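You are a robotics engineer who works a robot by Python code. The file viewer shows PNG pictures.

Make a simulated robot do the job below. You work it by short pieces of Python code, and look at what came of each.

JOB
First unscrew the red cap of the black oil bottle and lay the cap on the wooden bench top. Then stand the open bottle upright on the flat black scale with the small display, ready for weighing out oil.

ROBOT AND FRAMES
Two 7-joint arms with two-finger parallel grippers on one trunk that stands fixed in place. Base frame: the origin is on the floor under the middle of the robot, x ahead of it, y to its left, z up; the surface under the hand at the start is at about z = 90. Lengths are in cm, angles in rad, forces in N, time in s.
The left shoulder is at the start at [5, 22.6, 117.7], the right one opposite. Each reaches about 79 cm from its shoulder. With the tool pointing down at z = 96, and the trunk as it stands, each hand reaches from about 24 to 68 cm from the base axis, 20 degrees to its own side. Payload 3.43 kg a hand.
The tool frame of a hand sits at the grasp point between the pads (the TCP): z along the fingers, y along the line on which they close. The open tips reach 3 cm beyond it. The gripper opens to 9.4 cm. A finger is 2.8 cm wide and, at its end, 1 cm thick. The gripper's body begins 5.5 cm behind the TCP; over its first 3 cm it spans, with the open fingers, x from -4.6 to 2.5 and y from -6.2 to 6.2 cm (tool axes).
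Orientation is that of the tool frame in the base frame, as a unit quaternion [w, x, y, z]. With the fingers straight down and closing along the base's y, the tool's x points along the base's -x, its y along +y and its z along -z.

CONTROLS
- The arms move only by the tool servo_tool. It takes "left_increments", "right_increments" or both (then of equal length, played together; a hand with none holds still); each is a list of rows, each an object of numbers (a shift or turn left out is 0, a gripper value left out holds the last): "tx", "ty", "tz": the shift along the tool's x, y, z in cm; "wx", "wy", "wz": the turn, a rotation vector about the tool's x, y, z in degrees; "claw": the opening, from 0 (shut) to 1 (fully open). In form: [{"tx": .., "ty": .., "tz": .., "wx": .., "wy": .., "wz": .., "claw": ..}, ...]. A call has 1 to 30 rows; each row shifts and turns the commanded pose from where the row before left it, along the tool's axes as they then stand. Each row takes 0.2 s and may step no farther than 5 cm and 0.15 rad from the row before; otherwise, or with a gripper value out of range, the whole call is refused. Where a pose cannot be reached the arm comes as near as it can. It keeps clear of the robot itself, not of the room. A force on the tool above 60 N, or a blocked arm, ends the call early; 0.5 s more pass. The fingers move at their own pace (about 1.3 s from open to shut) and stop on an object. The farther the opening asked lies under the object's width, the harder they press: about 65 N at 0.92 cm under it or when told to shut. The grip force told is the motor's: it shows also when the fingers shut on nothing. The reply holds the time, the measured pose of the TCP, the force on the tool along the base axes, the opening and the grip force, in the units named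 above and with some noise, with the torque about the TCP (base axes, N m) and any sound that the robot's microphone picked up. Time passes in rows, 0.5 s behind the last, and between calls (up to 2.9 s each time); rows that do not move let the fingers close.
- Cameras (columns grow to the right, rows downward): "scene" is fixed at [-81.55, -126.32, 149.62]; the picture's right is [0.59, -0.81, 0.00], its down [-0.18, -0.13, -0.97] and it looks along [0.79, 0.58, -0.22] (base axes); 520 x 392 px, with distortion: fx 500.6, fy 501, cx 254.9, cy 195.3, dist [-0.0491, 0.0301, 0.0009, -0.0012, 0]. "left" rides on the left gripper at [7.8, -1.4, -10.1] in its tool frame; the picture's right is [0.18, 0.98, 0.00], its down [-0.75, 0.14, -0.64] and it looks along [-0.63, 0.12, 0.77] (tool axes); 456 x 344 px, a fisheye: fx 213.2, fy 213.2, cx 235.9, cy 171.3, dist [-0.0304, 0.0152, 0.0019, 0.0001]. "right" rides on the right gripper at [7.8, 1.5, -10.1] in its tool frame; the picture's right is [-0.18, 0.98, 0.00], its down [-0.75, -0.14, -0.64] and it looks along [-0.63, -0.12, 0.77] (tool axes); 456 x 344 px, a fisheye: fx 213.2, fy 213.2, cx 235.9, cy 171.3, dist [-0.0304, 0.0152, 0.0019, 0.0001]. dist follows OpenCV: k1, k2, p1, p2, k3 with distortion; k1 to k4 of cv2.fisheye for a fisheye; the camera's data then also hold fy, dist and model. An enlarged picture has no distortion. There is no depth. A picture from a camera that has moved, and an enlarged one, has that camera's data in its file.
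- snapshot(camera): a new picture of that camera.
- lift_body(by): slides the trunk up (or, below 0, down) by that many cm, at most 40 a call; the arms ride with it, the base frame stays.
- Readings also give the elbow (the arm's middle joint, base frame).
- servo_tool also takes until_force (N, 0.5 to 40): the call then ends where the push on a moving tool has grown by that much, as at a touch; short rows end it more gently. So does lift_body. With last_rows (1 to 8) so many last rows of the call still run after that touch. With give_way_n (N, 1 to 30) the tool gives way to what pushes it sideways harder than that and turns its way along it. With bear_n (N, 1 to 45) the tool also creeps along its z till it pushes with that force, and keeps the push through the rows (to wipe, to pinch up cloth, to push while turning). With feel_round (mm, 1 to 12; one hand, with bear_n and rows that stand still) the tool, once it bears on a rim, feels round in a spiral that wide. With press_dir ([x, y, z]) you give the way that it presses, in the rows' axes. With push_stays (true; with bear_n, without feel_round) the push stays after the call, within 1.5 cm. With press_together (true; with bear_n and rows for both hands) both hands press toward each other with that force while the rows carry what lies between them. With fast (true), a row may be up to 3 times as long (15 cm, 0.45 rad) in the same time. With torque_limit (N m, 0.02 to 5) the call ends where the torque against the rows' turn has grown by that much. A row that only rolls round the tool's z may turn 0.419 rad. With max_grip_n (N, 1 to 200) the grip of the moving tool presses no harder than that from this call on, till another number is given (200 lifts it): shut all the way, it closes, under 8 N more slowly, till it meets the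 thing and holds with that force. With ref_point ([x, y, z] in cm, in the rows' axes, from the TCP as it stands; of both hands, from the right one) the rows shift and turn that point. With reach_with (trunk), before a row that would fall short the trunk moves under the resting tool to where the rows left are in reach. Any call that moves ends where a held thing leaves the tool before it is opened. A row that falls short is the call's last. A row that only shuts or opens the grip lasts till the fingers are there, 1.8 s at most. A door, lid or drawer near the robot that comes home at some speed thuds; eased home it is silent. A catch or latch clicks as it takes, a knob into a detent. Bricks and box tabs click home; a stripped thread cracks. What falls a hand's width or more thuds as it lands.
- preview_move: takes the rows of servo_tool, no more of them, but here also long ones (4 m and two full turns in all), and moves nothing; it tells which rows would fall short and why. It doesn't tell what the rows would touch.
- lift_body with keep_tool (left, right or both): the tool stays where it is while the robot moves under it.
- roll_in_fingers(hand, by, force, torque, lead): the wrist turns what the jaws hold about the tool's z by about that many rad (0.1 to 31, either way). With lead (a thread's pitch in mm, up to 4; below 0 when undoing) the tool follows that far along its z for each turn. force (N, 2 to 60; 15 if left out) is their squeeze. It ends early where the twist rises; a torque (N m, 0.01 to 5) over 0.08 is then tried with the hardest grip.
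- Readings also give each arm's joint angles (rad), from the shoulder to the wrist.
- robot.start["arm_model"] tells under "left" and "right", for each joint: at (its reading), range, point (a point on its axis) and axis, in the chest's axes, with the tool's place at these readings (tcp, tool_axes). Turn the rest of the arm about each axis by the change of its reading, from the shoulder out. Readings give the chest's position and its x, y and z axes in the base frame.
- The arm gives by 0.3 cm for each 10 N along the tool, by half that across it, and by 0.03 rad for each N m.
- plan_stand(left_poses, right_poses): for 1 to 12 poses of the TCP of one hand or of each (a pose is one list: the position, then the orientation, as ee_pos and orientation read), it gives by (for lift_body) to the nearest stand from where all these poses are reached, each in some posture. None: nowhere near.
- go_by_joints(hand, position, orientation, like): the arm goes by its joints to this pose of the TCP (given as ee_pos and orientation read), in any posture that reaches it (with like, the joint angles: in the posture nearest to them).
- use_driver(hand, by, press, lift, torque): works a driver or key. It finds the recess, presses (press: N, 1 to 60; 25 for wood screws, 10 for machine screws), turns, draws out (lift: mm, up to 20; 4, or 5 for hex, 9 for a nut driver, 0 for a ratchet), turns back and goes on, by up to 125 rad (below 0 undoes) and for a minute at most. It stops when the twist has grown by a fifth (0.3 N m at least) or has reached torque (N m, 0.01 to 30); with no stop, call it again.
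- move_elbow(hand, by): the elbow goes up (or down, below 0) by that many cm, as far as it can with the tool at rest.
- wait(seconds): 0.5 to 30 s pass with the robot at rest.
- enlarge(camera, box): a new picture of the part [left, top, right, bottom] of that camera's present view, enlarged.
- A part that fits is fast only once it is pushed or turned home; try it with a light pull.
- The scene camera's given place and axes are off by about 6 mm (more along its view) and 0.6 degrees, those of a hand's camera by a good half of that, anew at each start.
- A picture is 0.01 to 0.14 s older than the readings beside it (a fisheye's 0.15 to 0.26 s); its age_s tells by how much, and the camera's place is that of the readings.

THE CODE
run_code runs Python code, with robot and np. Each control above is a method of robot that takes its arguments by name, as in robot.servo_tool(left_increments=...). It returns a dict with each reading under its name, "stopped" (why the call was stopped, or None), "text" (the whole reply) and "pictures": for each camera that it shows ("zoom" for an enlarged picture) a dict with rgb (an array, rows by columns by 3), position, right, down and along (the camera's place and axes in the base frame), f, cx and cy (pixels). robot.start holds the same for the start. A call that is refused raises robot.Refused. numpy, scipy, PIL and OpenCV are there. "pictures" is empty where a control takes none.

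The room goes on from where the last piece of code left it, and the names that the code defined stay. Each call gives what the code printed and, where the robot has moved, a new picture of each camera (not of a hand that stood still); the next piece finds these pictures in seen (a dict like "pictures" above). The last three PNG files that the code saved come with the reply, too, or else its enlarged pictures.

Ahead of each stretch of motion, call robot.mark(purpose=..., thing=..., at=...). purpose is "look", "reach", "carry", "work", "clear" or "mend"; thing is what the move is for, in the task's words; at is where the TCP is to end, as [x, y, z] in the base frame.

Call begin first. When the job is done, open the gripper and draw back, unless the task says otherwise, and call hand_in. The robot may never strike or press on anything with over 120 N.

Request:
begin()

```text
The code runs in /workdir/runs/start0.
time: 0.0
left_ee_pos: [28.34, -0.6, 127.24]
left_orientation: [0.0, -0.001, 1.0, -0.001]
left_ft_force: [0.5, -0.3, 0.4]
left_moment: [0.01, -0.03, -0.04]
left_finger_gap: 9.39
left_grasp_force: 0.1
left_joint angles: [2.48, 0.25, -1.6, 1.653, -0.674, 1.682, -1.696]
left_elbow: [23.34, 28.13, 141.48]
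right_ee_pos: [24.53, -32.92, 123.36]
right_orientation: [0.0, 0.0, 1.0, 0.0]
right_ft_force: [-0.9, 0.3, 0.0]
right_moment: [0.02, 0.01, 0.01]
right_finger_gap: 9.38
right_grasp_force: 0.1
right_joint angles: [0.314, 2.047, 0.393, 2.105, -0.768, 1.878, -2.457]
right_elbow: [2.49, -49.11, 132.42]
trunk travel left (down, up): [-20.4, 6.3]
chest position: [0.1, -0.0, 117.52]
chest axes: [[1.0, 0.0004, 0.0], [-0.0004, 1.0, 0.0], [0.0, 0.0, 1.0]]
at 0 s; pictures: scene, right, left
```

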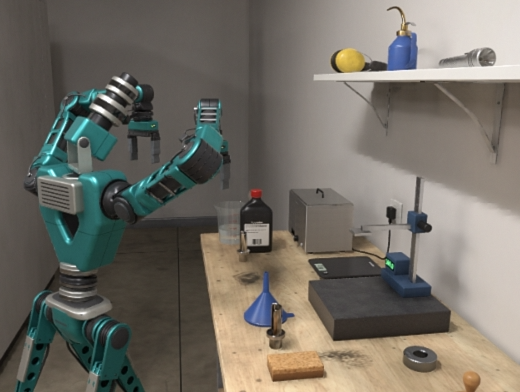

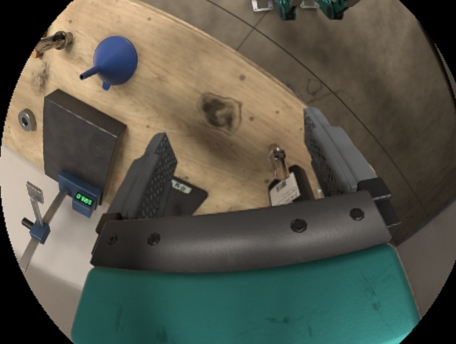

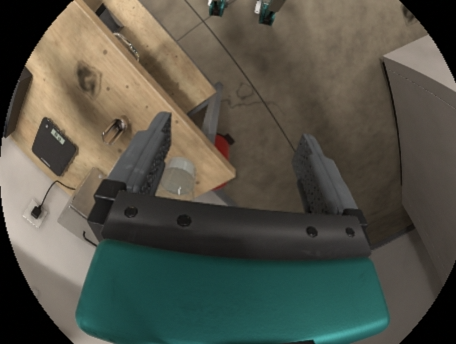

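```python
from PIL import Image
import cv2, json
print(robot.start.keys())
print(robot.start["arm_model"])
for c,p in robot.start["pictures"].items():
    print(c,{k:v for k,v in p.items() if k!='rgb'})
def save(p,name,s=1):
    im=Image.fromarray(p['rgb'] if isinstance(p,dict) else p)
    if s!=1: im=im.resize((int(im.width*s),int(im.height*s)),Image.LANCZOS)
    im.save(name)
z1=robot.enlarge(camera="scene",box=[200,170,320,280])['pictures']['zoom']
z2=robot.enlarge(camera="scene",box=[280,200,440,320])['pictures']['zoom']
print({k:v for k,v in z1.items() if k!='rgb'}, z1['rgb'].shape)
save(z1,'z1.png');save(z2,'z2.png');save(robot.start["pictures"]['scene'],'s.png',2)
```

```text
dict_keys(['stopped', 'text', 'time', 'left_ee_pos', 'left_orientation', 'left_ft_force', 'left_moment', 'left_finger_gap', 'left_grasp_force', 'left_joint angles', 'left_elbow', 'right_ee_pos', 'right_orientation', 'right_ft_force', 'right_moment', 'right_finger_gap', 'right_grasp_force', 'right_joint angles', 'right_elbow', 'trunk travel left (down, up)', 'chest position', 'chest axes', 'pictures', 'arm_model'])
{'left': {'at': [2.48029, 0.24958, -1.60012, 1.6523, -0.67317, 1.6832, -1.69698], 'range': [[-1.15192, 2.96706], [-0.40143, 2.56563], [-2.56563, 2.56563], [0.03491, 2.51327], [-2.86234, 2.86234], [-2.00713, 2.00713], [-3.00197, 3.00197]], 'point': [[5.0, 16.12, 0.0], [5.0, 22.56, 0.0], [10.42, 24.81, 6.97], [23.43, 28.13, 23.59], [25.83, 19.19, 26.21], [28.34, -0.51, 28.49], [28.34, -0.52, 22.99]], 'axis': [[0.0, -1.0, 0.0], [-0.7892, 0.0, 0.6142], [-0.5951, -0.2471, -0.7647], [0.7844, 0.0284, -0.6196], [-0.1257, 0.9855, -0.114], [0.992, 0.1265, -0.0003], [0.0, 0.0018, 1.0]], 'slides': [False, False, False, False, False, False, False], 'tcp': [28.34, -0.54, 9.49], 'tool_axes': [[-1.0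, -0.0006, 0.0], [-0.0006, 1.0, -0.0018], [0.0, -0.0018, -1.0]]}, 'right': {'at': [0.31468, 2.04692, 0.3927, 2.10434, -0.76847, 1.87815, -2.4576], 'range': [[-1.15192, 2.96706], [-0.40143, 2.56563], [-2.56563, 2.56563], [0.03491, 2.51327], [-2.86234, 2.86234], [-2.00713, 2.00713], [-3.00197, 3.00197]], 'point': [[5.0, -16.12, 0.0], [5.0, -22.56, 0.0], [3.71, -30.66, 3.97], [2.24, -49.21, 14.46], [9.72, -44.89, 18.68], [24.48, -32.83, 24.74], [24.48, -32.83, 19.24]], 'axis': [[0.0, -1.0, 0.0], [-0.9509, 0.0, -0.3094], [-0.1418, -0.8888, 0.4359], [-0.6179, 0.4235, 0.6624], [0.738, 0.603, 0.3029], [-0.6328, 0.7743, 0.0001], [0.0002, 0.0003, -1.0]], 'slides': [False, False, False, False, False, False, False], 'tcp': [24.48, -32.83, 5.74], 'tool_axes': [[-1.0, -0.0011, -0.0002], [-0.0011, 1.0, 0.0003], [0.0002, 0.0003, -1.0]]}}
scene {'position': array([ -81.55, -126.32,  149.62]), 'right': array([ 0.592 , -0.8059,  0.    ]), 'down': array([-0.1795, -0.1319, -0.9749]), 'along': array([ 0.7857,  0.5772, -0.2227]), 'f': 500.6, 'cx': 254.9, 'cy': 195.3, 'fy': 501.0, 'dist': array([-0.0491,  0.0301,  0.0009, -0.0012,  0.    ]), 'model': 'radial', 'age_s': 0.068}
right {'position': array([ 16.76, -31.34, 133.59]), 'right': array([0.1825, 0.9832, 0.0022]), 'down': array([ 0.7534, -0.1414,  0.6421]), 'along': array([ 0.6317, -0.1155, -0.7666]), 'f': 213.2, 'cx': 235.9, 'cy': 171.3, 'fy': 213.2, 'dist': array([-0.0304,  0.0152,  0.0019,  0.0001]), 'model': 'fisheye', 'age_s': 0.177}
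left {'position': array([ 20.67,  -2.04, 137.27]), 'right': array([-0.1844,  0.9828, -0.0029]), 'down': array([0.7529, 0.1431, 0.6424]), 'along': array([ 0.6318,  0.1162, -0.7663]), 'f': 213.2, 'cx': 235.9, 'cy': 171.3, 'fy': 213.2, 'dist': array([-0.0304,  0.0152,  0.0019,  0.0001]), 'model': 'fisheye', 'age_s': 0.179}
{'position': array([ -81.55, -126.32,  149.62]), 'right': array([ 0.592 , -0.8059,  0.    ]), 'down': array([-0.1795, -0.1319, -0.9749]), 'along': array([ 0.7857,  0.5772, -0.2227]), 'f': 1779.8, 'cx': 241.6, 'cy': 90.0, 'age_s': 0.068} (392, 520, 3)
at 0 s; pictures: z1.png, z2.png, s.png
```

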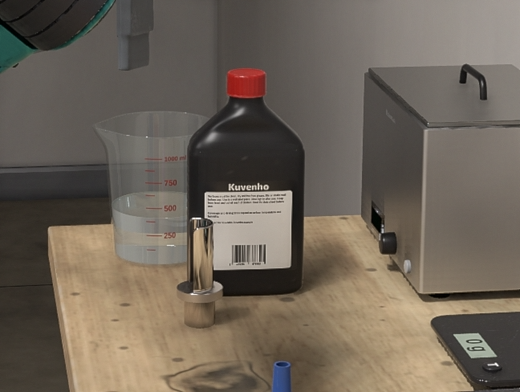

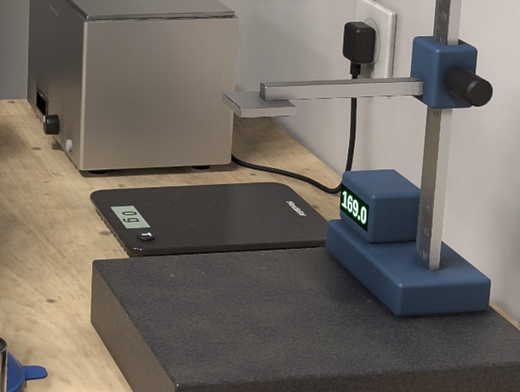

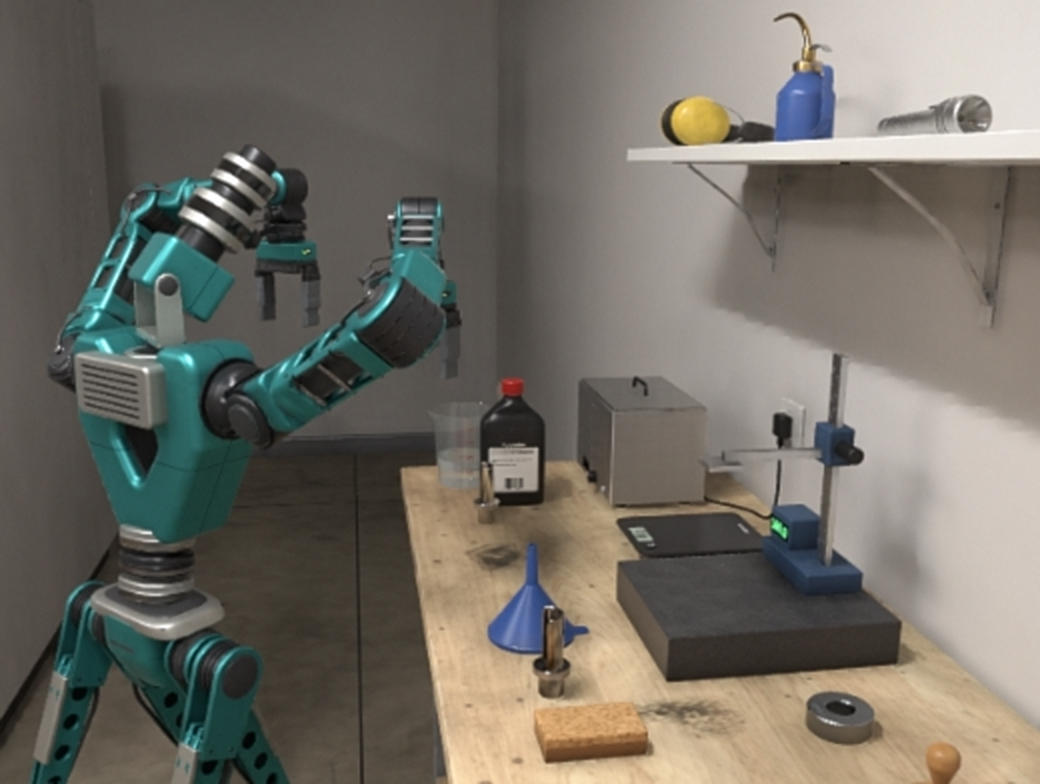

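```python
from scipy.spatial.transform import Rotation as Rot
def ray(p,u,v):
    fx=p['f'];fy=p.get('fy',fx)
    K=np.array([[fx,0,p['cx']],[0,fy,p['cy']],[0,0,1.]])
    pt=np.array([[[u,v]]],float)
    m=p.get('model')
    if m=='fisheye': x,y=cv2.fisheye.undistortPoints(pt,K,np.array(p['dist'],float))[0,0]
    elif m=='radial': x,y=cv2.undistortPoints(pt,K,np.array(p['dist'],float))[0,0]
    else: x,y=(u-p['cx'])/fx,(v-p['cy'])/fy
    d=x*np.array(p['right'])+y*np.array(p['down'])+np.array(p['along'])
    return np.array(p['position'],float),d/np.linalg.norm(d)
def onz(p,u,v,z):
    o,d=ray(p,u,v); return o+d*(z-o[2])/d[2]
def proj(p,P):
    P=np.atleast_2d(np.array(P,float))-np.array(p['position'])
    c=np.stack([P@np.array(p['right']),P@np.array(p['down']),P@np.array(p['along'])],1)
    fx=p['f'];fy=p.get('fy',fx);m=p.get('model')
    if m=='fisheye':
        r=np.hypot(c[:,0],c[:,1]);th=np.arctan2(r,c[:,2]);k=p['dist']
        td=th*(1+k[0]*th**2+k[1]*th**4+k[2]*th**6+k[3]*th**8)
        x=c[:,0]/r*td;y=c[:,1]/r*td
    else:
        x=c[:,0]/c[:,2];y=c[:,1]/c[:,2]
        if m=='radial':
            k1,k2,p1,p2,k3=p['dist'];r2=x*x+y*y;s=1+k1*r2+k2*r2**2+k3*r2**3
            x,y=x*s+2*p1*x*y+p2*(r2+2*x*x),y*s+p1*(r2+2*y*y)+2*p2*x*y
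    return np.stack([fx*x+p['cx'],fy*y+p['cy']],1)
def tri(*obs):
    A=np.zeros((3,3));b=np.zeros(3);rs=[]
    for p,u,v in obs:
        o,d=ray(p,u,v);M=np.eye(3)-np.outer(d,d);A+=M;b+=M@o;rs.append((o,M))
    X=np.linalg.solve(A,b)
    return X,[round(float(np.linalg.norm(M@(X-o))),2) for o,M in rs]
S0=robot.start['pictures']
np.set_printoptions(precision=2,suppress=True)
zr=robot.enlarge(camera="right",box=[240,130,340,215])['pictures']['zoom']
zl=robot.enlarge(camera="left",box=[20,90,170,210])['pictures']['zoom']
save(zr,'zr.png',2);save(zl,'zl.png',2);save(S0['right'],'r.png',2.5)
```

```text
at 0 s; pictures: zr.png, zl.png, r.png
```

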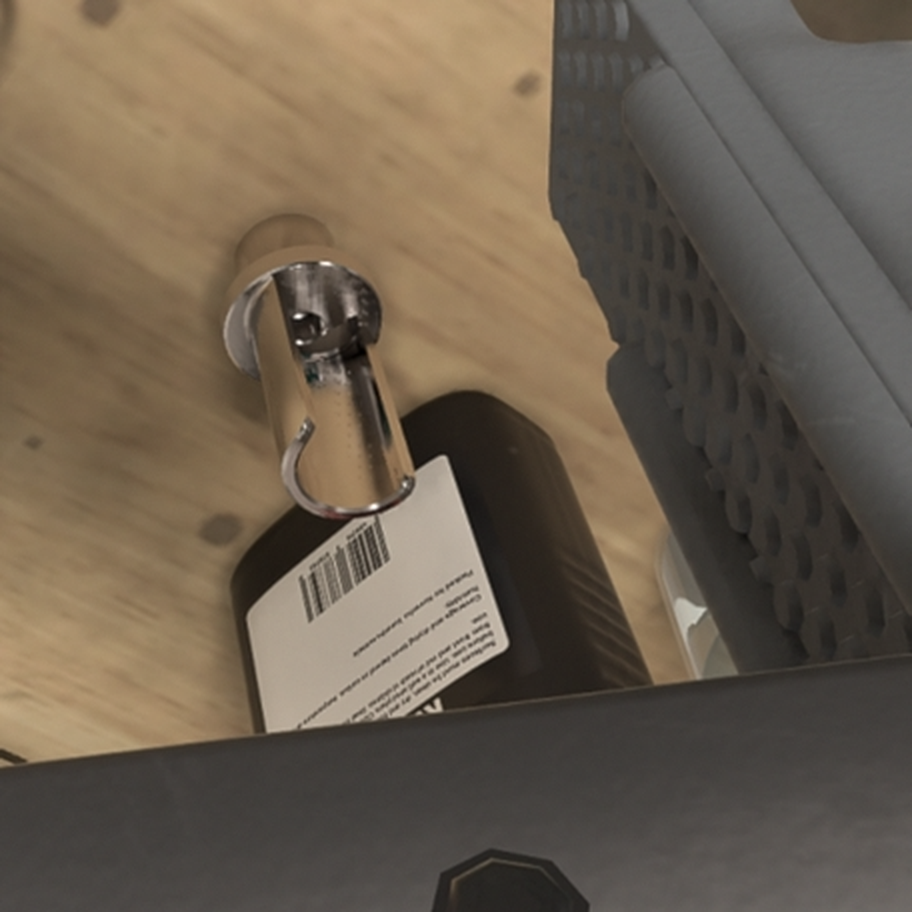

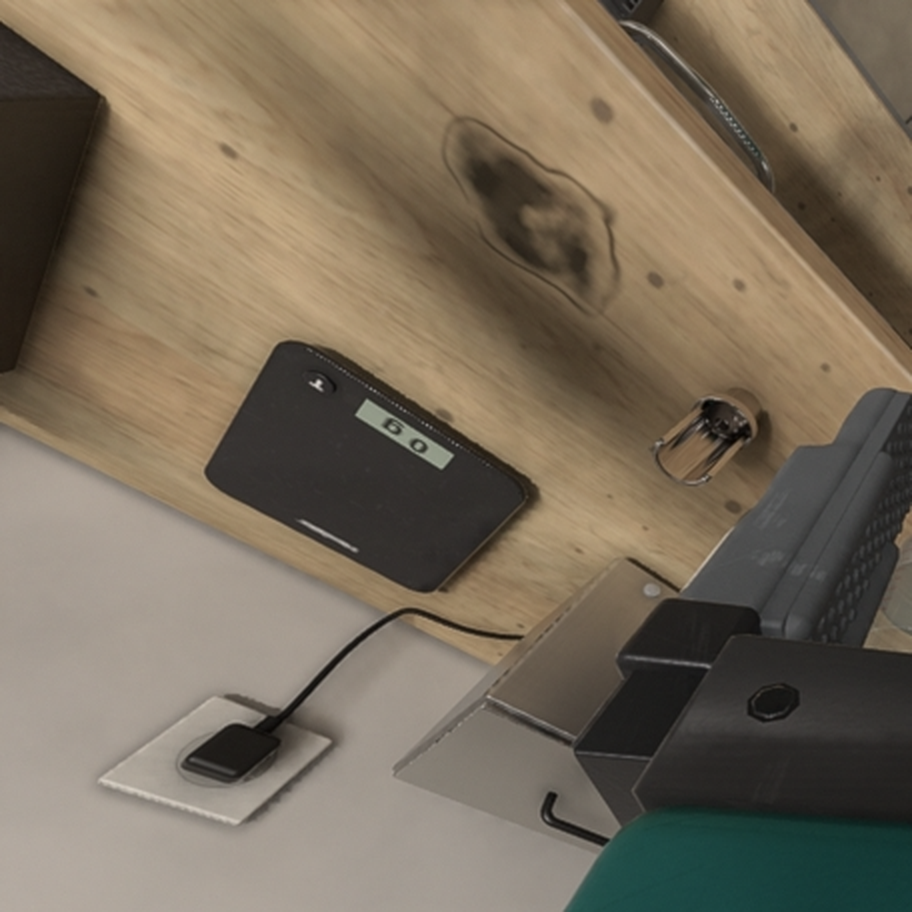

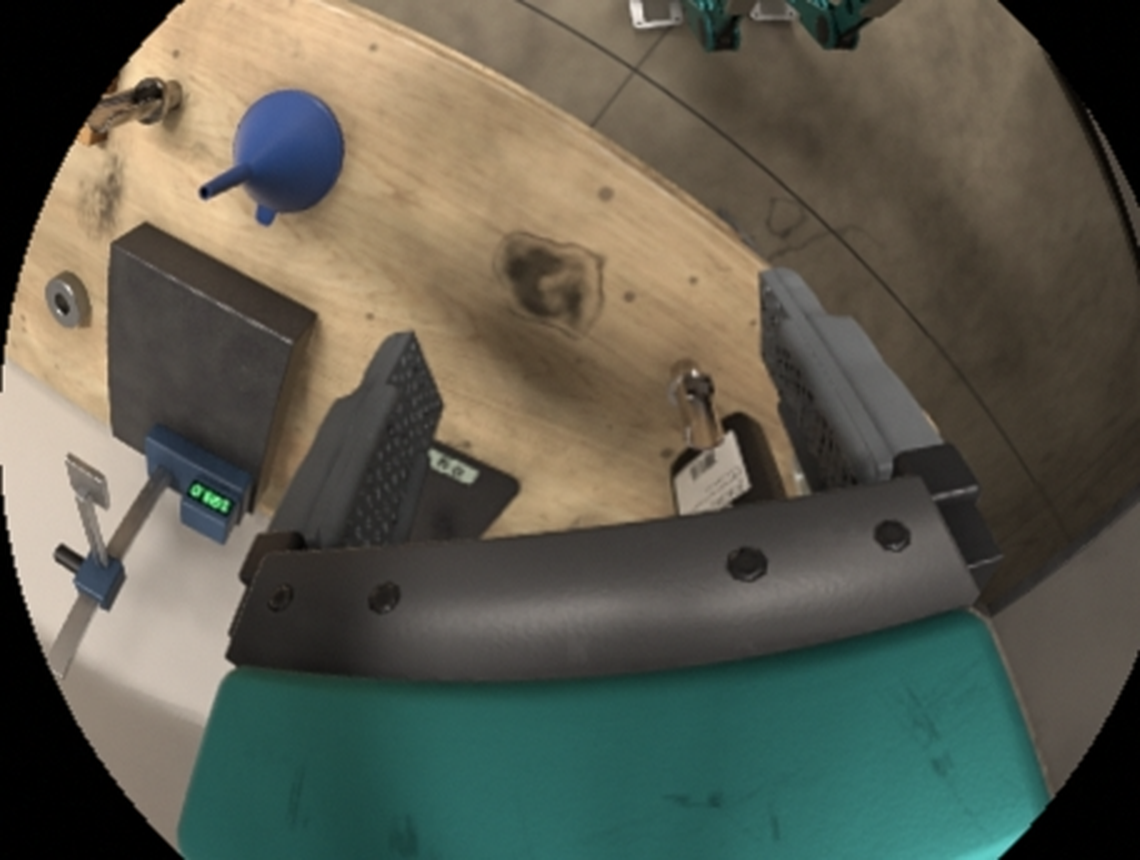

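```python
def s2(u,v,s): return ((u+.5)/s-.5,(v+.5)/s-.5)
R0,L0,C0=S0['right'],S0['left'],S0['scene']
for n,a,b in [('knot1',(605,193),(601,110)),('knot2',(629,296),(655,280)),('knot3',(693,280),(739,285)),('knot4',(370,316),(228,150)),('knot5',(666,454),(732,507))]:
    print(n,tri((R0,*s2(*a,2.5)),(zl,*s2(*b,2))))
print('knot5',tri((zr,*s2(220,528,2)),(zl,*s2(732,507,2))))
print('disp',tri((z2,128,217),(zl,*s2(404,434,2))))
print('btn',tri((z2,146,235),(zl,*s2(318,384,2))))
print('barcode',tri((z1,249,254),(zr,*s2(345,571,2))))
print('label bl',tri((z1,291,268),(zr,*s2(247,611,2))))
print('label tl',tri((z1,204,191),(zr,*s2(511,648,2))))
print('plate corner',tri((z2,93,260),(R0,*s2(293,345,2.5))))
print('plate corner bottom',tri((z2,91,322),(R0,*s2(317,316,2.5)),(zl,*s2(104,97,2))))
def ortho(p,z,x0=0,x1=100,y0=-80,y1=40,s=8):
    xs=np.arange(x1,x0,-1/s);ys=np.arange(y1,y0,-1/s)
    Y,X=np.meshgrid(ys,xs)
    P=np.stack([X.ravel(),Y.ravel(),np.full(X.size,z)],1)
    uv=proj(p,P).reshape(X.shape+(2,)).astype(np.float32)
    im=cv2.remap(p['rgb'],uv[...,0],uv[...,1],cv2.INTER_CUBIC)
    for x in range(int(np.ceil(x0/10)*10),int(x1),10):
        r=int((x1-x)*s);cv2.line(im,(0,r),(im.shape[1],r),(0,255,255),1);cv2.putText(im,str(x),(2,r-2),0,.4,(255,255,0))
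    for y in range(int(np.ceil(y0/10)*10),int(y1),10):
        c=int((y1-y)*s);cv2.line(im,(c,0),(c,im.shape[0]),(0,255,255),1);cv2.putText(im,str(y),(c+2,12),0,.4,(255,255,0))
    return im
save(ortho(C0,90),'o1.png');save(ortho(R0,90),'o2.png');save(ortho(L0,90),'o3.png')
```

```text
knot1 (array([ 28.32, -32.17,  90.5 ]), [0.41, 0.41])
knot2 (array([ 38.15, -31.7 ,  90.41]), [0.36, 0.36])
knot3 (array([ 37.36, -25.81,  90.55]), [0.33, 0.33])
knot4 (array([ 35.  , -56.38,  90.18]), [0.38, 0.38])
knot5 (array([ 57.76, -30.3 ,  90.39]), [0.22, 0.22])
knot5 (array([ 57.56, -30.14,  90.67]), [0.21, 0.21])
disp (array([ 53.52, -53.55,  91.85]), [0.74, 0.74])
btn (array([ 49.94, -57.52,  92.02]), [0.75, 0.75])
barcode (array([ 56.26, -26.33,  94.07]), [0.33, 0.33])
label bl (array([ 59.15, -29.45,  92.45]), [0.33, 0.33])
label tl (array([ 53.43, -22.83, 100.67]), [0.29, 0.29])
plate corner (array([ 32.6 , -61.5 ,  95.87]), [0.44, 0.44])
plate corner bottom (array([ 33.03, -61.56,  90.21]), [0.83, 0.35, 0.67])
at 0 s; pictures: o1.png, o2.png, o3.png
```

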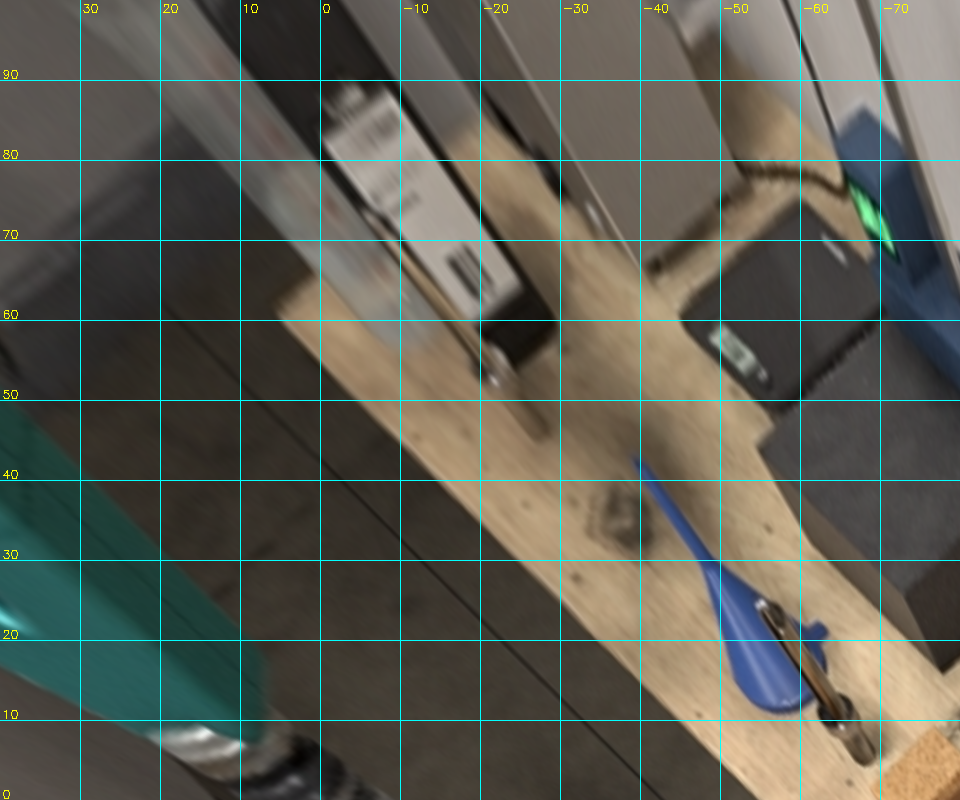

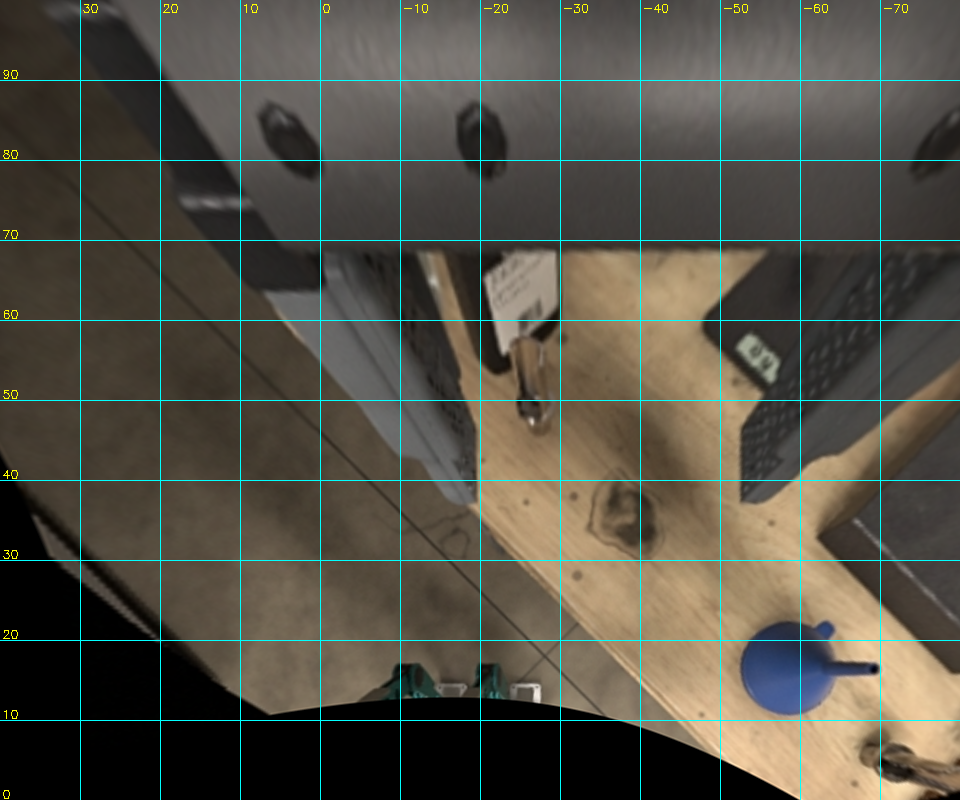

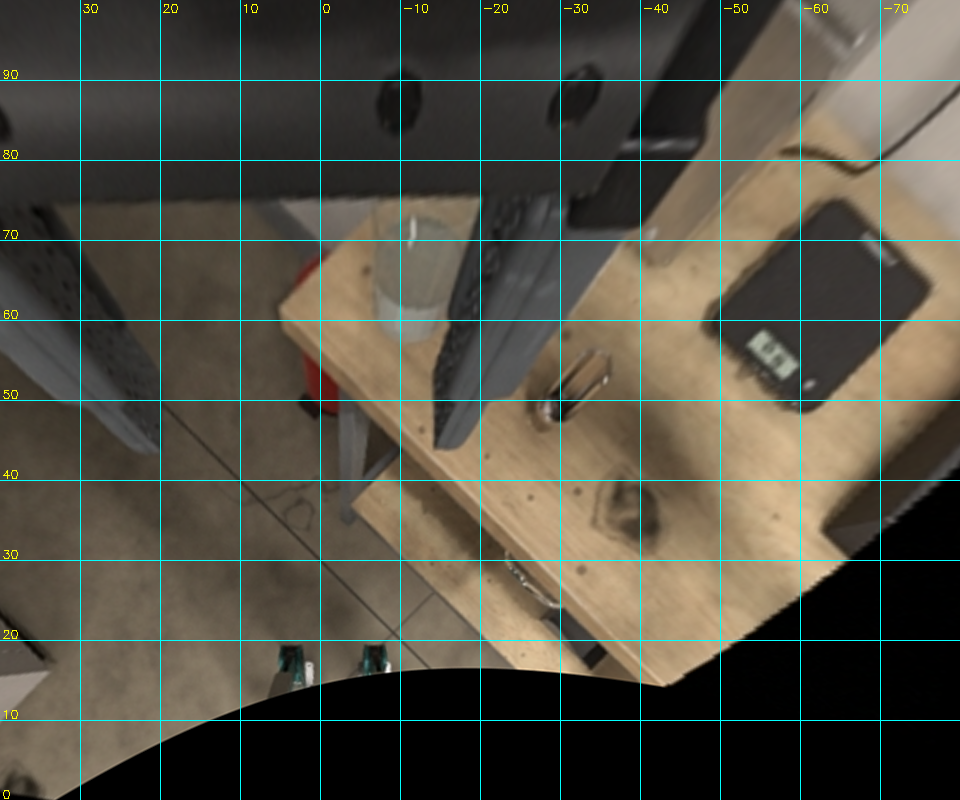

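```python
zl2=robot.enlarge(camera="left",box=[140,135,220,215])['pictures']['zoom']
z3=robot.enlarge(camera="scene",box=[208,185,288,265])['pictures']['zoom']
z4=robot.enlarge(camera="scene",box=[330,170,450,300])['pictures']['zoom']
save(zl2,'zl2.png',2);save(z3,'z3.png',2.5);save(z4,'z4.png',2)
print(z3['rgb'].shape,z4['rgb'].shape)
```

```text
(392, 520, 3) (392, 520, 3)
at 0 s; pictures: zl2.png, z3.png, z4.png
```

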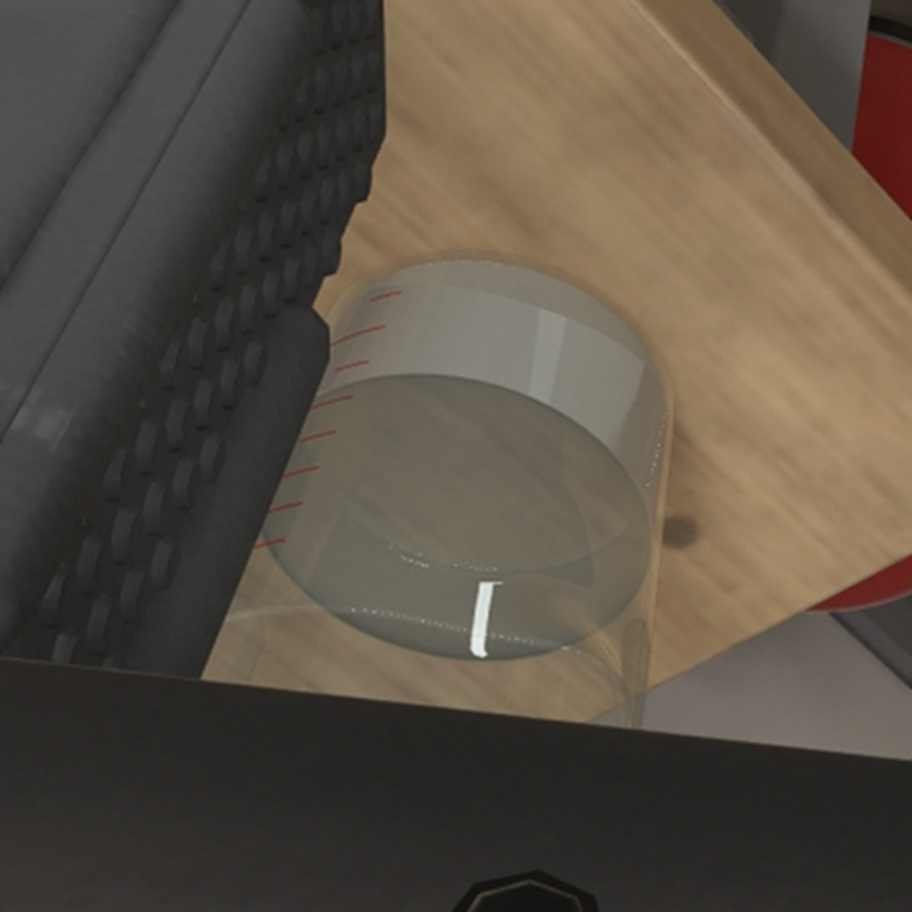

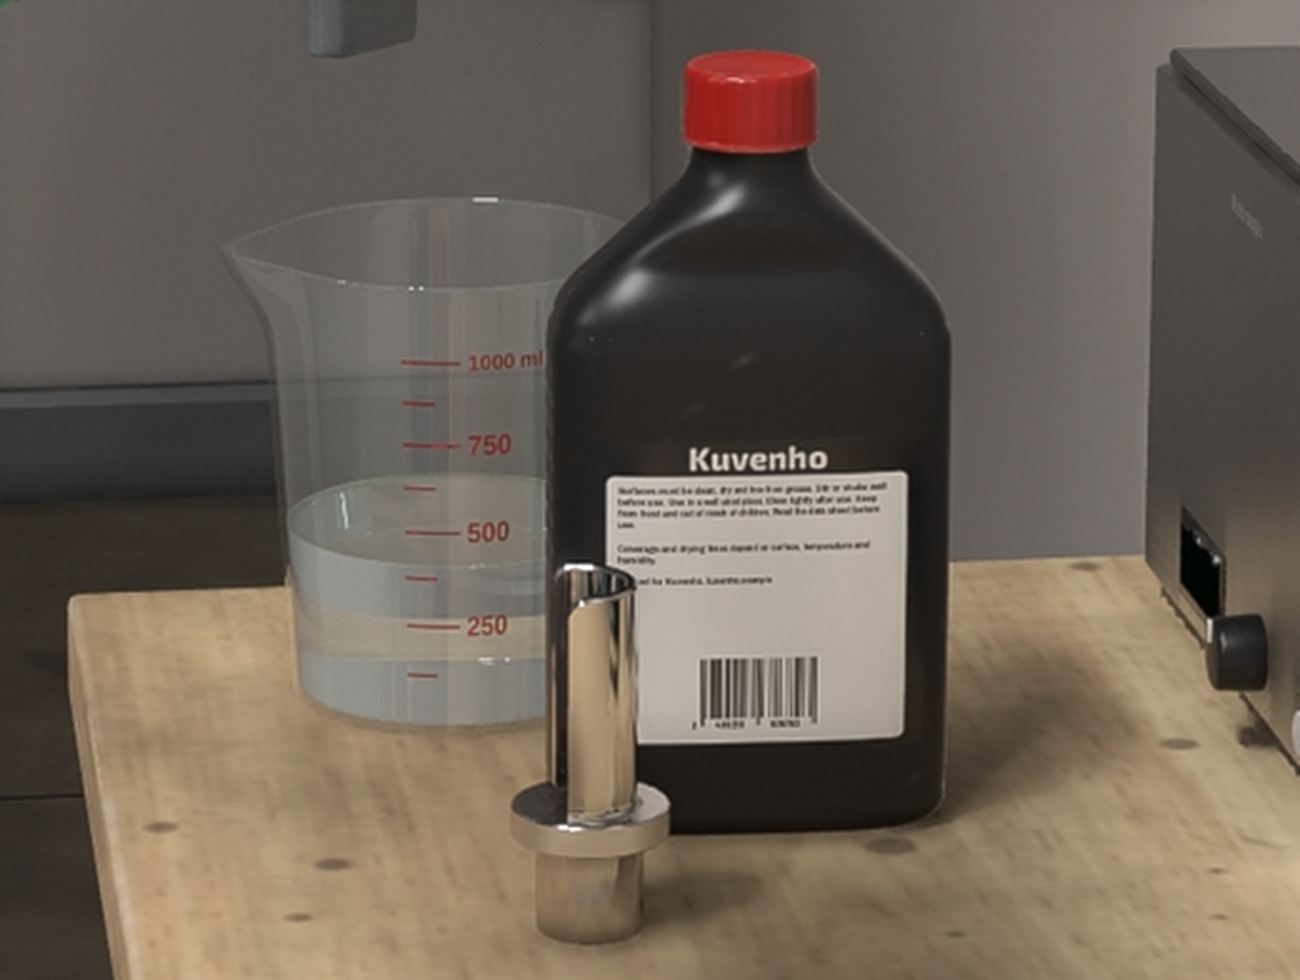

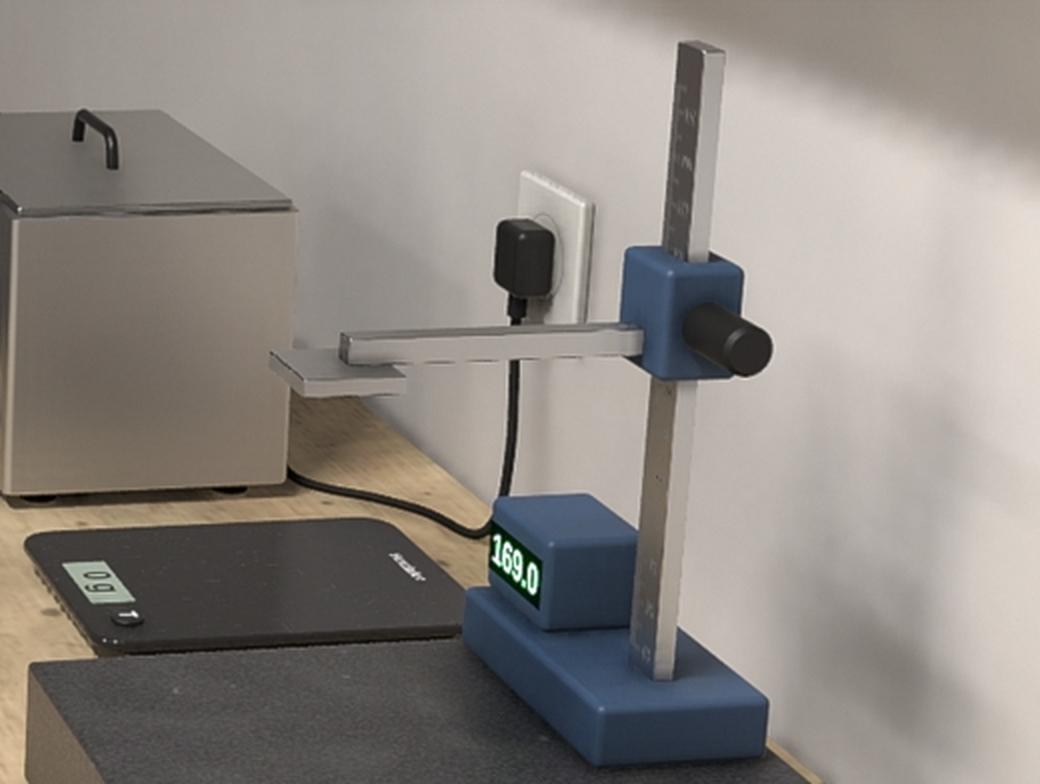

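```python
z5=robot.enlarge(camera="scene",box=[195,228,315,318])['pictures']['zoom']
zr2=robot.enlarge(camera="right",box=[130,55,310,215])['pictures']['zoom']
zl3=robot.enlarge(camera="left",box=[25,105,90,185])['pictures']['zoom']
save(z5,'z5.png',2.5);save(zr2,'zr2.png',2.5);save(zl3,'zl3.png',2)
```

```text
at 0 s; pictures: z5.png, zr2.png, zl3.png
```

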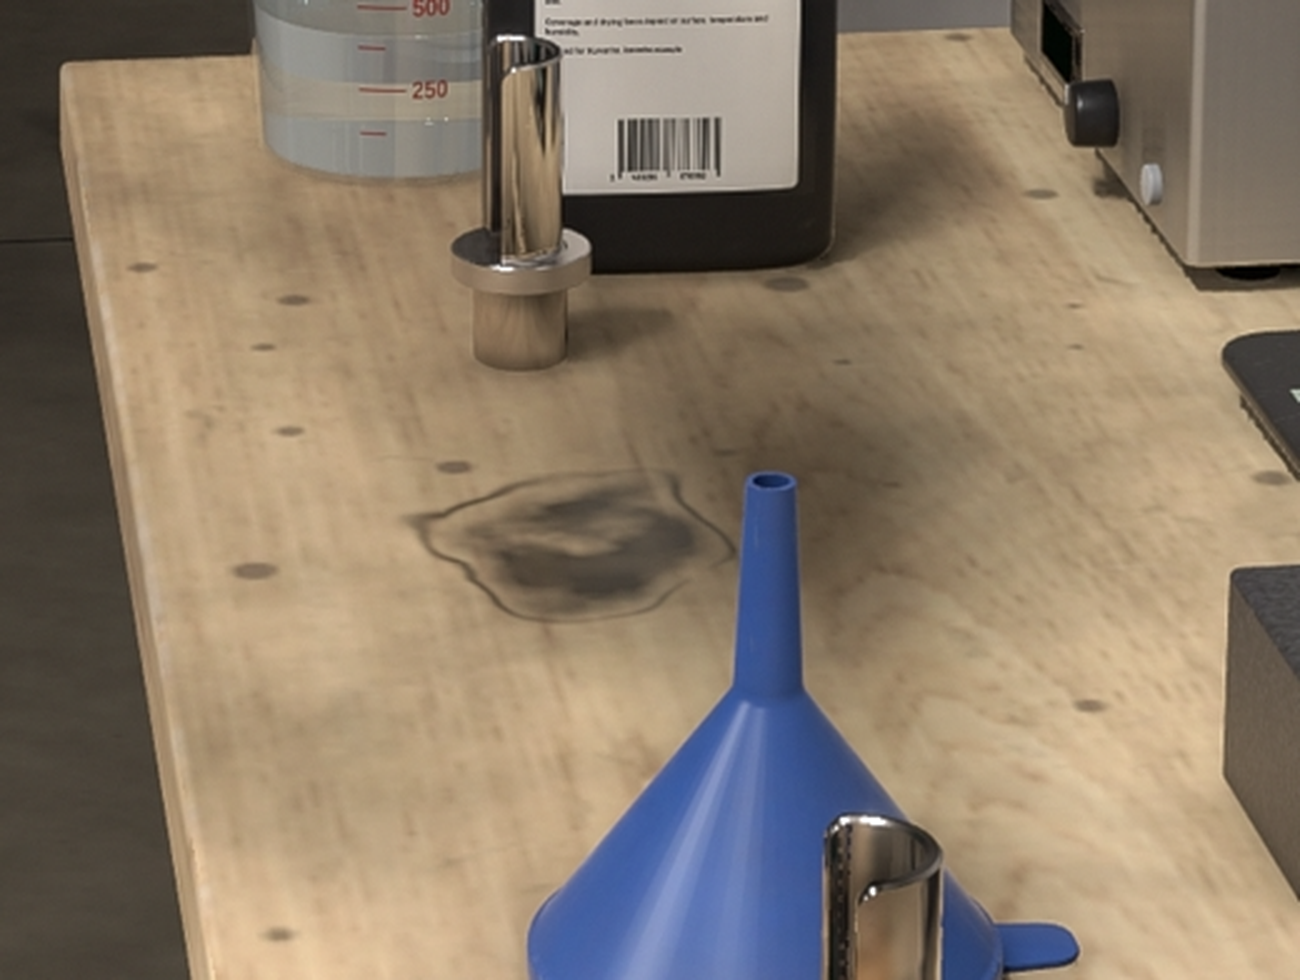

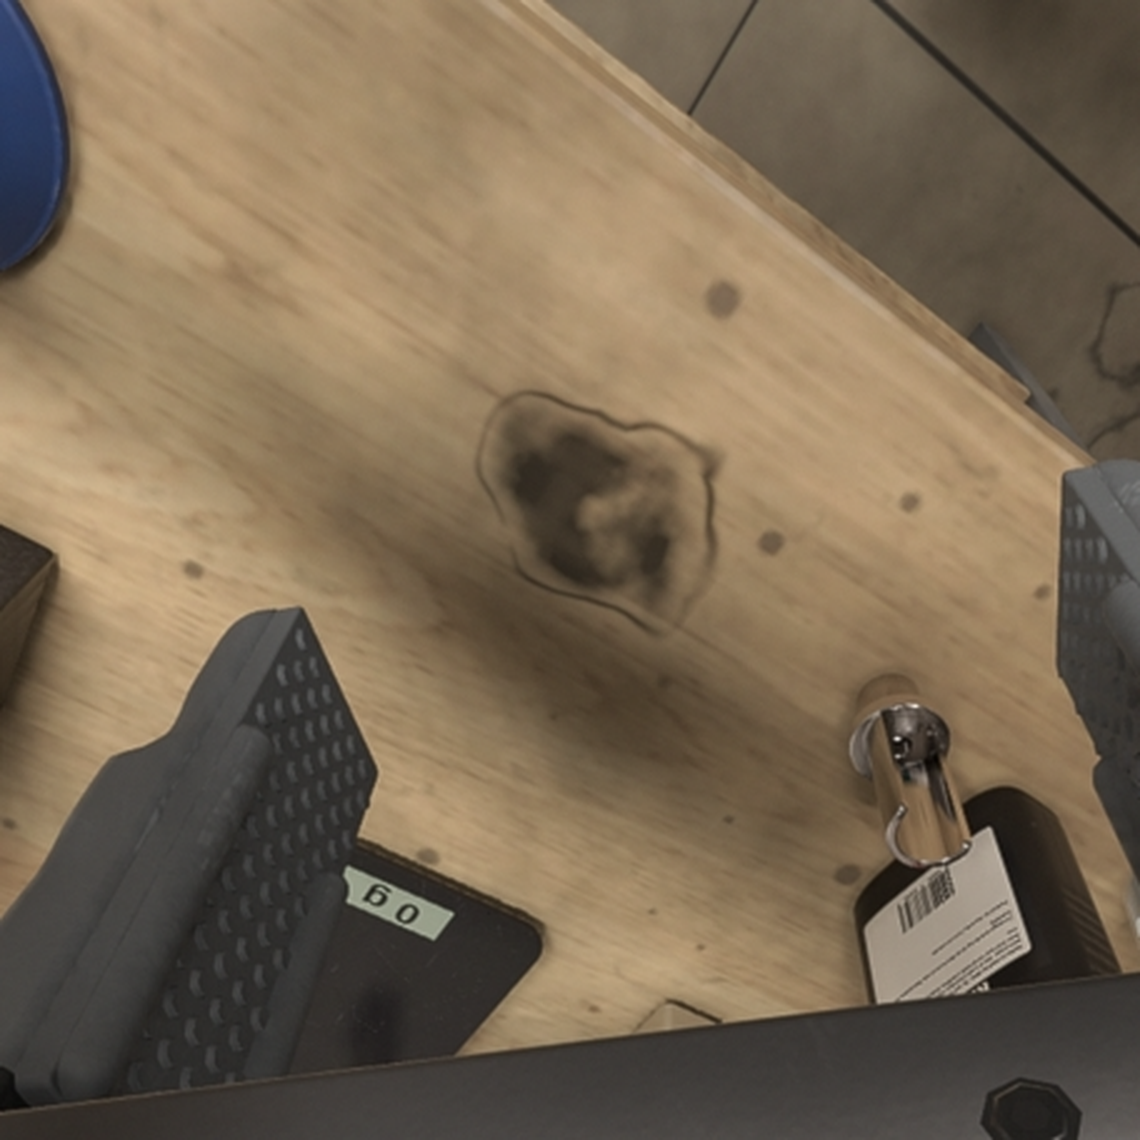

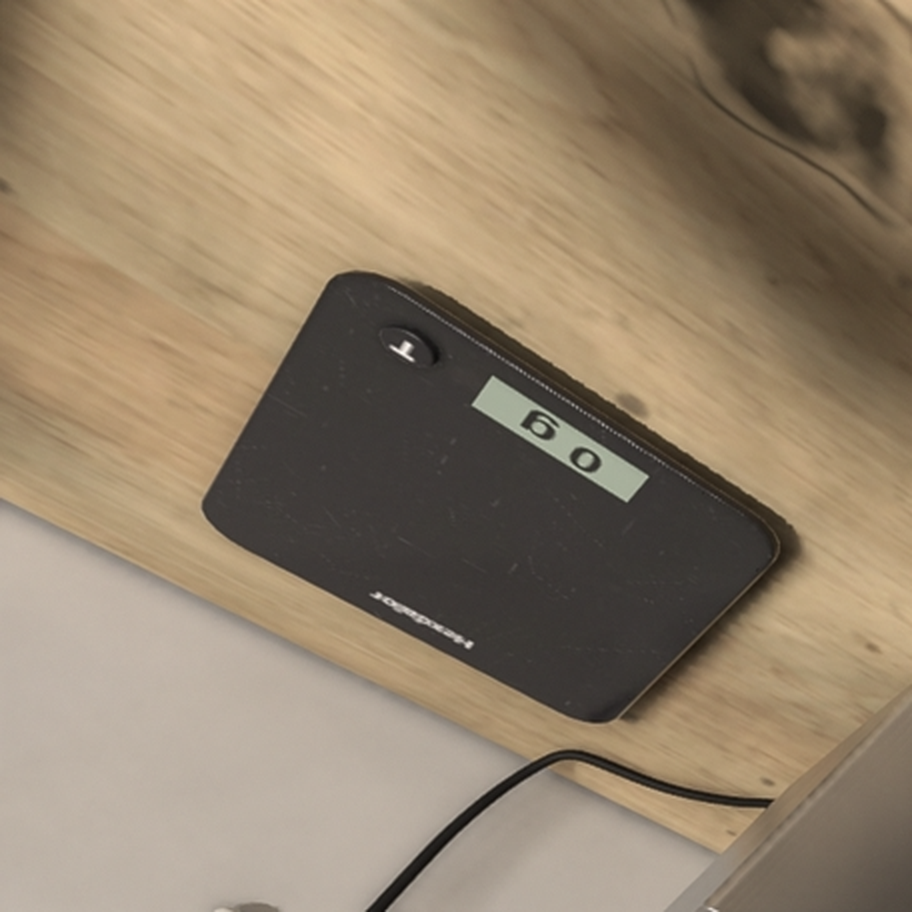

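```python
from scipy.optimize import least_squares
def q2R(q): return Rot.from_quat([q[1],q[2],q[3],q[0]]).as_matrix()
def R2q(R):
    q=Rot.from_matrix(R).as_quat(); return [float(q[3]),float(q[0]),float(q[1]),float(q[2])]
RL0=q2R(robot.start['left_orientation']);RR0=q2R(robot.start['right_orientation'])
def tag(p,cam,Rt=None):
    p['cam']=cam;p['Rt']=np.eye(3) if Rt is None else Rt;return p
for p in (C0,z1,z2,z3,z4,z5): tag(p,'scene')
for p in (R0,zr,zr2): tag(p,'right',RR0)
for p in (L0,zl,zl2,zl3): tag(p,'left',RL0)
CI={'scene':0,'right':1,'left':2}
corr=np.zeros((3,6))
def fix(p,c=None):
    c=(corr if c is None else c)[CI[p['cam']]]
    Rt=p['Rt'];dR=Rot.from_rotvec(Rt@c[3:]).as_matrix()
    q=dict(p);q['position']=np.array(p['position'])+Rt@c[:3]
    for k in('right','down','along'): q[k]=dR@np.array(p[k])
    return q
O=lambda p,u,v,s:(p,*s2(u,v,s))
pts={
'b1':[O(z5,254,571,2.5),O(zr2,722,299,2.5),O(zl,601,110,2)],
'b2':[O(z5,454,467,2.5),O(zr2,770,542,2.5),O(zl,655,280,2)],
'b3':[O(z5,289,431,2.5),O(zr2,909,501,2.5),O(zl,739,285,2)],
'b4':[O(z5,1089,706,2.5),O(zr2,194,569,2.5),O(zl,228,150,2)],
'b5':[O(z5,787,284,2.5),O(zr2,847,874,2.5),O(zl,732,507,2)],
'b6':[O(z5,263,347,2.5),O(zr2,1042,592,2.5),O(zl,826,367,2)],
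'b7':[O(z5,1271,478,2.5),O(zr2,427,856,2.5),O(zl3,632,404,2)],
'b8':[O(z5,842,362,2.5),O(zr2,728,819,2.5)],
'b9':[O(z5,1075,305,2.5),O(zr2,700,947,2.5)],
'b10':[O(z5,279,934,2.5),O(R0,373,47,2.5)],
'funnel':[O(z5,771,481,2.5),O(R0,204,193,2.5)],
'd1':[O(zr2,454,912,2.5),O(zl3,648,477,2),O(z4,62,563,2)],
'd2':[O(zr2,435,940,2.5),O(zl3,629,502,2),O(z4,106,561,2)],
'btn':[O(zl3,404,349,2),O(z4,128,614,2)],
'logo':[O(zl3,423,621,2),O(z4,407,567,2)],
'bc1':[O(z3,700,659,2.5),O(zr,390,560,2)],
'bc2':[O(z3,817,657,2.5),O(zr,309,621,2)],
'ltl':[O(z3,606,476,2.5),O(zr,511,648,2)],
'lbr':[O(z3,904,738,2.5),O(zr,246,611,2)],
'plate':[O(z5,1231,570,2.5),O(R0,293,345,2.5)],
'sock1':[O(z4,522,170,2),O(zl,238,824,2)],
'sock2':[O(z4,588,203,2),O(zl,100,782,2)],
'clean1':[O(z4,16,213,2),O(zl,484,702,2)],
'clean2':[O(z4,296,209,2),O(zl,393,772,2)],
'gtop':[O(z4,702,46,2),O(R0,57,672,2.5)],
'gtip':[O(z4,272,353,2),O(R0,83,459,2.5)],
}
def BA(pts,skip=('gtop','gtip','clean1','clean2','plate'),known={}):
    global corr
    names=[n for n in pts if n not in skip]
    X0=np.array([known[n] if n in known else tri(*pts[n])[0] for n in names])
    def res(v):
        c=v[:18].reshape(3,6);zb=v[18];X=v[19:].reshape(-1,3);r=[]
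        sig=np.array([[.5]*3+[.008]*3,[.25]*3+[.005]*3,[.25]*3+[.005]*3])
        r+=list((c/sig).ravel())
        for n,x in zip(names,X):
            for p,u,vv in pts[n]:
                q=fix(p,c);o,d=ray(q,u,vv);w=x-o;D=np.linalg.norm(w)
                s=np.hypot(0.0004 if p['cam']=='scene' else 0.002,0.04/D)
                r+=list(np.cross(d,w/D)/s)
            if n[0]=='b' and n[1].isdigit(): r.append((x[2]-zb)/.02)
            if n in known: r+=list((x-known[n])/.1)
        return np.array(r)
    s=least_squares(res,np.r_[corr.ravel(),90.3,X0.ravel()],loss='soft_l1')
    corr=s.x[:18].reshape(3,6)
    print('cost',s.cost,'bench',s.x[18]);print(corr[:,:3],np.degrees(corr[:,3:]))
    return s.x[18]
ZB=BA(pts)
def T(*obs): return tri(*[(fix(p),u,v) for p,u,v in obs])
def Z(p,u,v,s,z): return onz(fix(p),*s2(u,v,s),z)
for n in pts: print(n,T(*pts[n]))
```

```text
cost 3.79456220681854 bench 90.61106153472227
[[-0.    0.08  0.38]
 [-0.21 -0.05  0.12]
 [ 0.21  0.03 -0.03]] [[-0.25 -0.41  0.05]
 [ 0.02 -0.03 -0.07]
 [-0.12  0.14  0.17]]
b1 (array([ 28.25, -32.08,  90.59]), [0.01, 0.03, 0.04])
b2 (array([ 37.99, -31.62,  90.6 ]), [0.01, 0.02, 0.02])
b3 (array([ 37.25, -25.8 ,  90.61]), [0.01, 0.03, 0.03])
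b4 (array([ 34.74, -55.93,  90.58]), [0.02, 0.01, 0.02])
b5 (array([ 57.38, -30.19,  90.66]), [0.02, 0.05, 0.04])
b6 (array([ 42.39, -20.37,  90.61]), [0.02, 0.03, 0.06])
b7 (array([ 52.15, -51.52,  90.61]), [0.03, 0.05, 0.03])
b8 (array([ 52.55, -35.73,  90.62]), [0.02, 0.02])
b9 (array([ 61.53, -38.76,  90.63]), [0.0, 0.0])
b10 (array([ 11.08, -47.45,  90.63]), [0.03, 0.03])
funnel (array([ 16.83, -57.87, 103.02]), [0.0, 0.0])
d1 (array([ 54.73, -50.63,  92.43]), [0.02, 0.03, 0.0])
d2 (array([ 56.54, -52.32,  92.36]), [0.04, 0.08, 0.04])
btn (array([ 49.67, -57.45,  92.7 ]), [0.03, 0.03])
logo (array([ 65.88, -65.87,  92.43]), [0.07, 0.07])
bc1 (array([ 54.46, -25.43,  96.13]), [0.01, 0.01])
bc2 (array([ 56.69, -27.96,  96.1 ]), [0.02, 0.02])
ltl (array([ 52.83, -23.22, 101.6 ]), [0.01, 0.01])
lbr (array([ 58.62, -29.72,  93.49]), [0.02, 0.02])
plate (array([ 32.84, -61.29,  96.49]), [0.1, 0.1])
sock1 (array([ 81.77, -64.76, 111.56]), [0.02, 0.02])
sock2 (array([ 76.38, -70.66, 111.54]), [0.01, 0.01])
clean1 (array([ 64.86, -41.12, 108.64]), [0.08, 0.08])
clean2 (array([ 76.73, -53.16, 108.47]), [0.02, 0.02])
gtop (array([ 42.29, -86.99, 127.21]), [0.04, 0.04])
gtip (array([ 29.11, -74.19, 114.22]), [0.47, 0.47])
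at 0 s; pictures: none, as the robot has not moved
```

```python
lc=(T(*pts['ltl'])[0]+T(*pts['lbr'])[0])/2
yaw=np.radians(-48.3);U=np.array([np.cos(yaw),np.sin(yaw),0]);N=np.array([-np.sin(yaw),np.cos(yaw),0])
def loc(P): return np.array([(P-lc)@U,(P-lc)@N,P[2]])
for uv in [(408,414),(445,394),(475,391),(500,400),(530,420),(552,441),(290,511),(245,552),(231,585)]:
    print('base',uv,loc(Z(zr,*uv,2,ZB+.4)))
def onplane(p,u,v,s,P0,n):
    o,d=ray(fix(p),*s2(u,v,s));return o+d*((P0-o)@n)/(d@n)
for n,uv in [('captop',(751,66)),('capL',(684,105)),('capR',(819,105)),('capbot',(751,139)),('shoulderL',(548,330)),('shoulderR',(950,335)),('neckL',(693,155)),('neckR',(808,155))]:
    print(n,loc(onplane(z3,*uv,2.5,lc+3.1*N,N)))
B=[Z(zl2,*uv,2,ZB+.2) for uv in [(330,305),(400,265),(470,256),(560,277),(640,335),(674,400)]]+[Z(z3,*uv,2.5,ZB+.2) for uv in [(330,715),(440,733),(530,728)]]
B=np.array(B)
def circ(B):
    s=least_squares(lambda v:np.hypot(B[:,0]-v[0],B[:,1]-v[1])-v[2],[*B[:,:2].mean(0),4]);return s.x,np.abs(s.fun).max()
cb,e=circ(B);print('beaker',cb,e,loc(np.array([cb[0],cb[1],0])))
vd=np.array([.79,.6,0])
for n,uv in [('rim mid',(450,243)),('spout',(224,249)),('left',(268,330))]:
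    P=onplane(z3,*uv,2.5,np.array([cb[0],cb[1],0]),vd);print(n,P,loc(P))
for uv in [(240,618),(340,605),(450,620),(560,645),(610,680),(635,620)]:
    P=Z(zl2,*uv,2,104.2);print('rim',P,loc(P))
P=T(O(z3,595,580,2.5),O(zr,347,462,2));print('punch top',P,loc(P[0]))
for uv in [(340,262),(197,522),(607,735),(790,535)]: print('scale',Z(zl3,*uv,2,92.4))
save(ortho(fix(zl3),92.4,40,80,-80,-40,16),'o1.png')
```

```text
base (408, 414) [-3.55 -0.1  91.01]
base (445, 394) [-4.81  0.22 91.01]
base (475, 391) [-5.47  0.87 91.01]
base (500, 400) [-5.71  1.76 91.01]
base (530, 420) [-5.75  3.13 91.01]
base (552, 441) [-5.6   4.36 91.01]
base (290, 511) [ 1.67 -0.12 91.01]
base (245, 552) [ 3.93 -0.   91.01]
base (231, 585) [ 5.36  0.7  91.01]
captop [  0.03   3.1  112.91]
capL [ -1.91   3.1  111.78]
capR [  2.01   3.1  111.73]
capbot [  0.04   3.1  110.75]
shoulderL [ -5.83   3.1  105.14]
shoulderR [  5.94   3.1  104.79]
neckL [ -1.64   3.1  110.3 ]
neckR [  1.71   3.1  110.25]
beaker [ 61.28 -10.95   5.07] 0.04642181776546117 [-7.9  14.48  0.  ]
rim mid [ 61.14 -10.76 104.99] [ -8.13  14.49 104.99]
spout [ 56.93  -5.21 104.77] [-15.07  15.04 104.77]
left [ 57.73  -6.27 102.2 ] [-13.74  14.93 102.2 ]
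rim [ 56.56 -13.64 104.2 ] [ -9.02   9.15 104.2 ]
rim [ 55.76 -11.51 104.2 ] [-11.14   9.98 104.2 ]
rim [ 55.8  -9.2 104.2] [-12.85  11.55 104.2 ]
rim [ 56.15  -6.84 104.2 ] [-14.38  13.37 104.2 ]
rim [ 57.06  -5.72 104.2 ] [-14.61  14.81 104.2 ]
rim [ 55.07  -5.27 104.2 ] [-16.26  13.61 104.2 ]
punch top (array([ 46.7 , -27.25, 100.56]), [0.27, 0.27]) [ -5.42  -7.25 100.56]
scale [ 46.24 -58.1   92.4 ]
scale [ 61.35 -72.95  92.4 ]
scale [ 73.04 -60.87  92.4 ]
scale [ 57.01 -45.52  92.4 ]
at 0 s; pictures: o1.png
```

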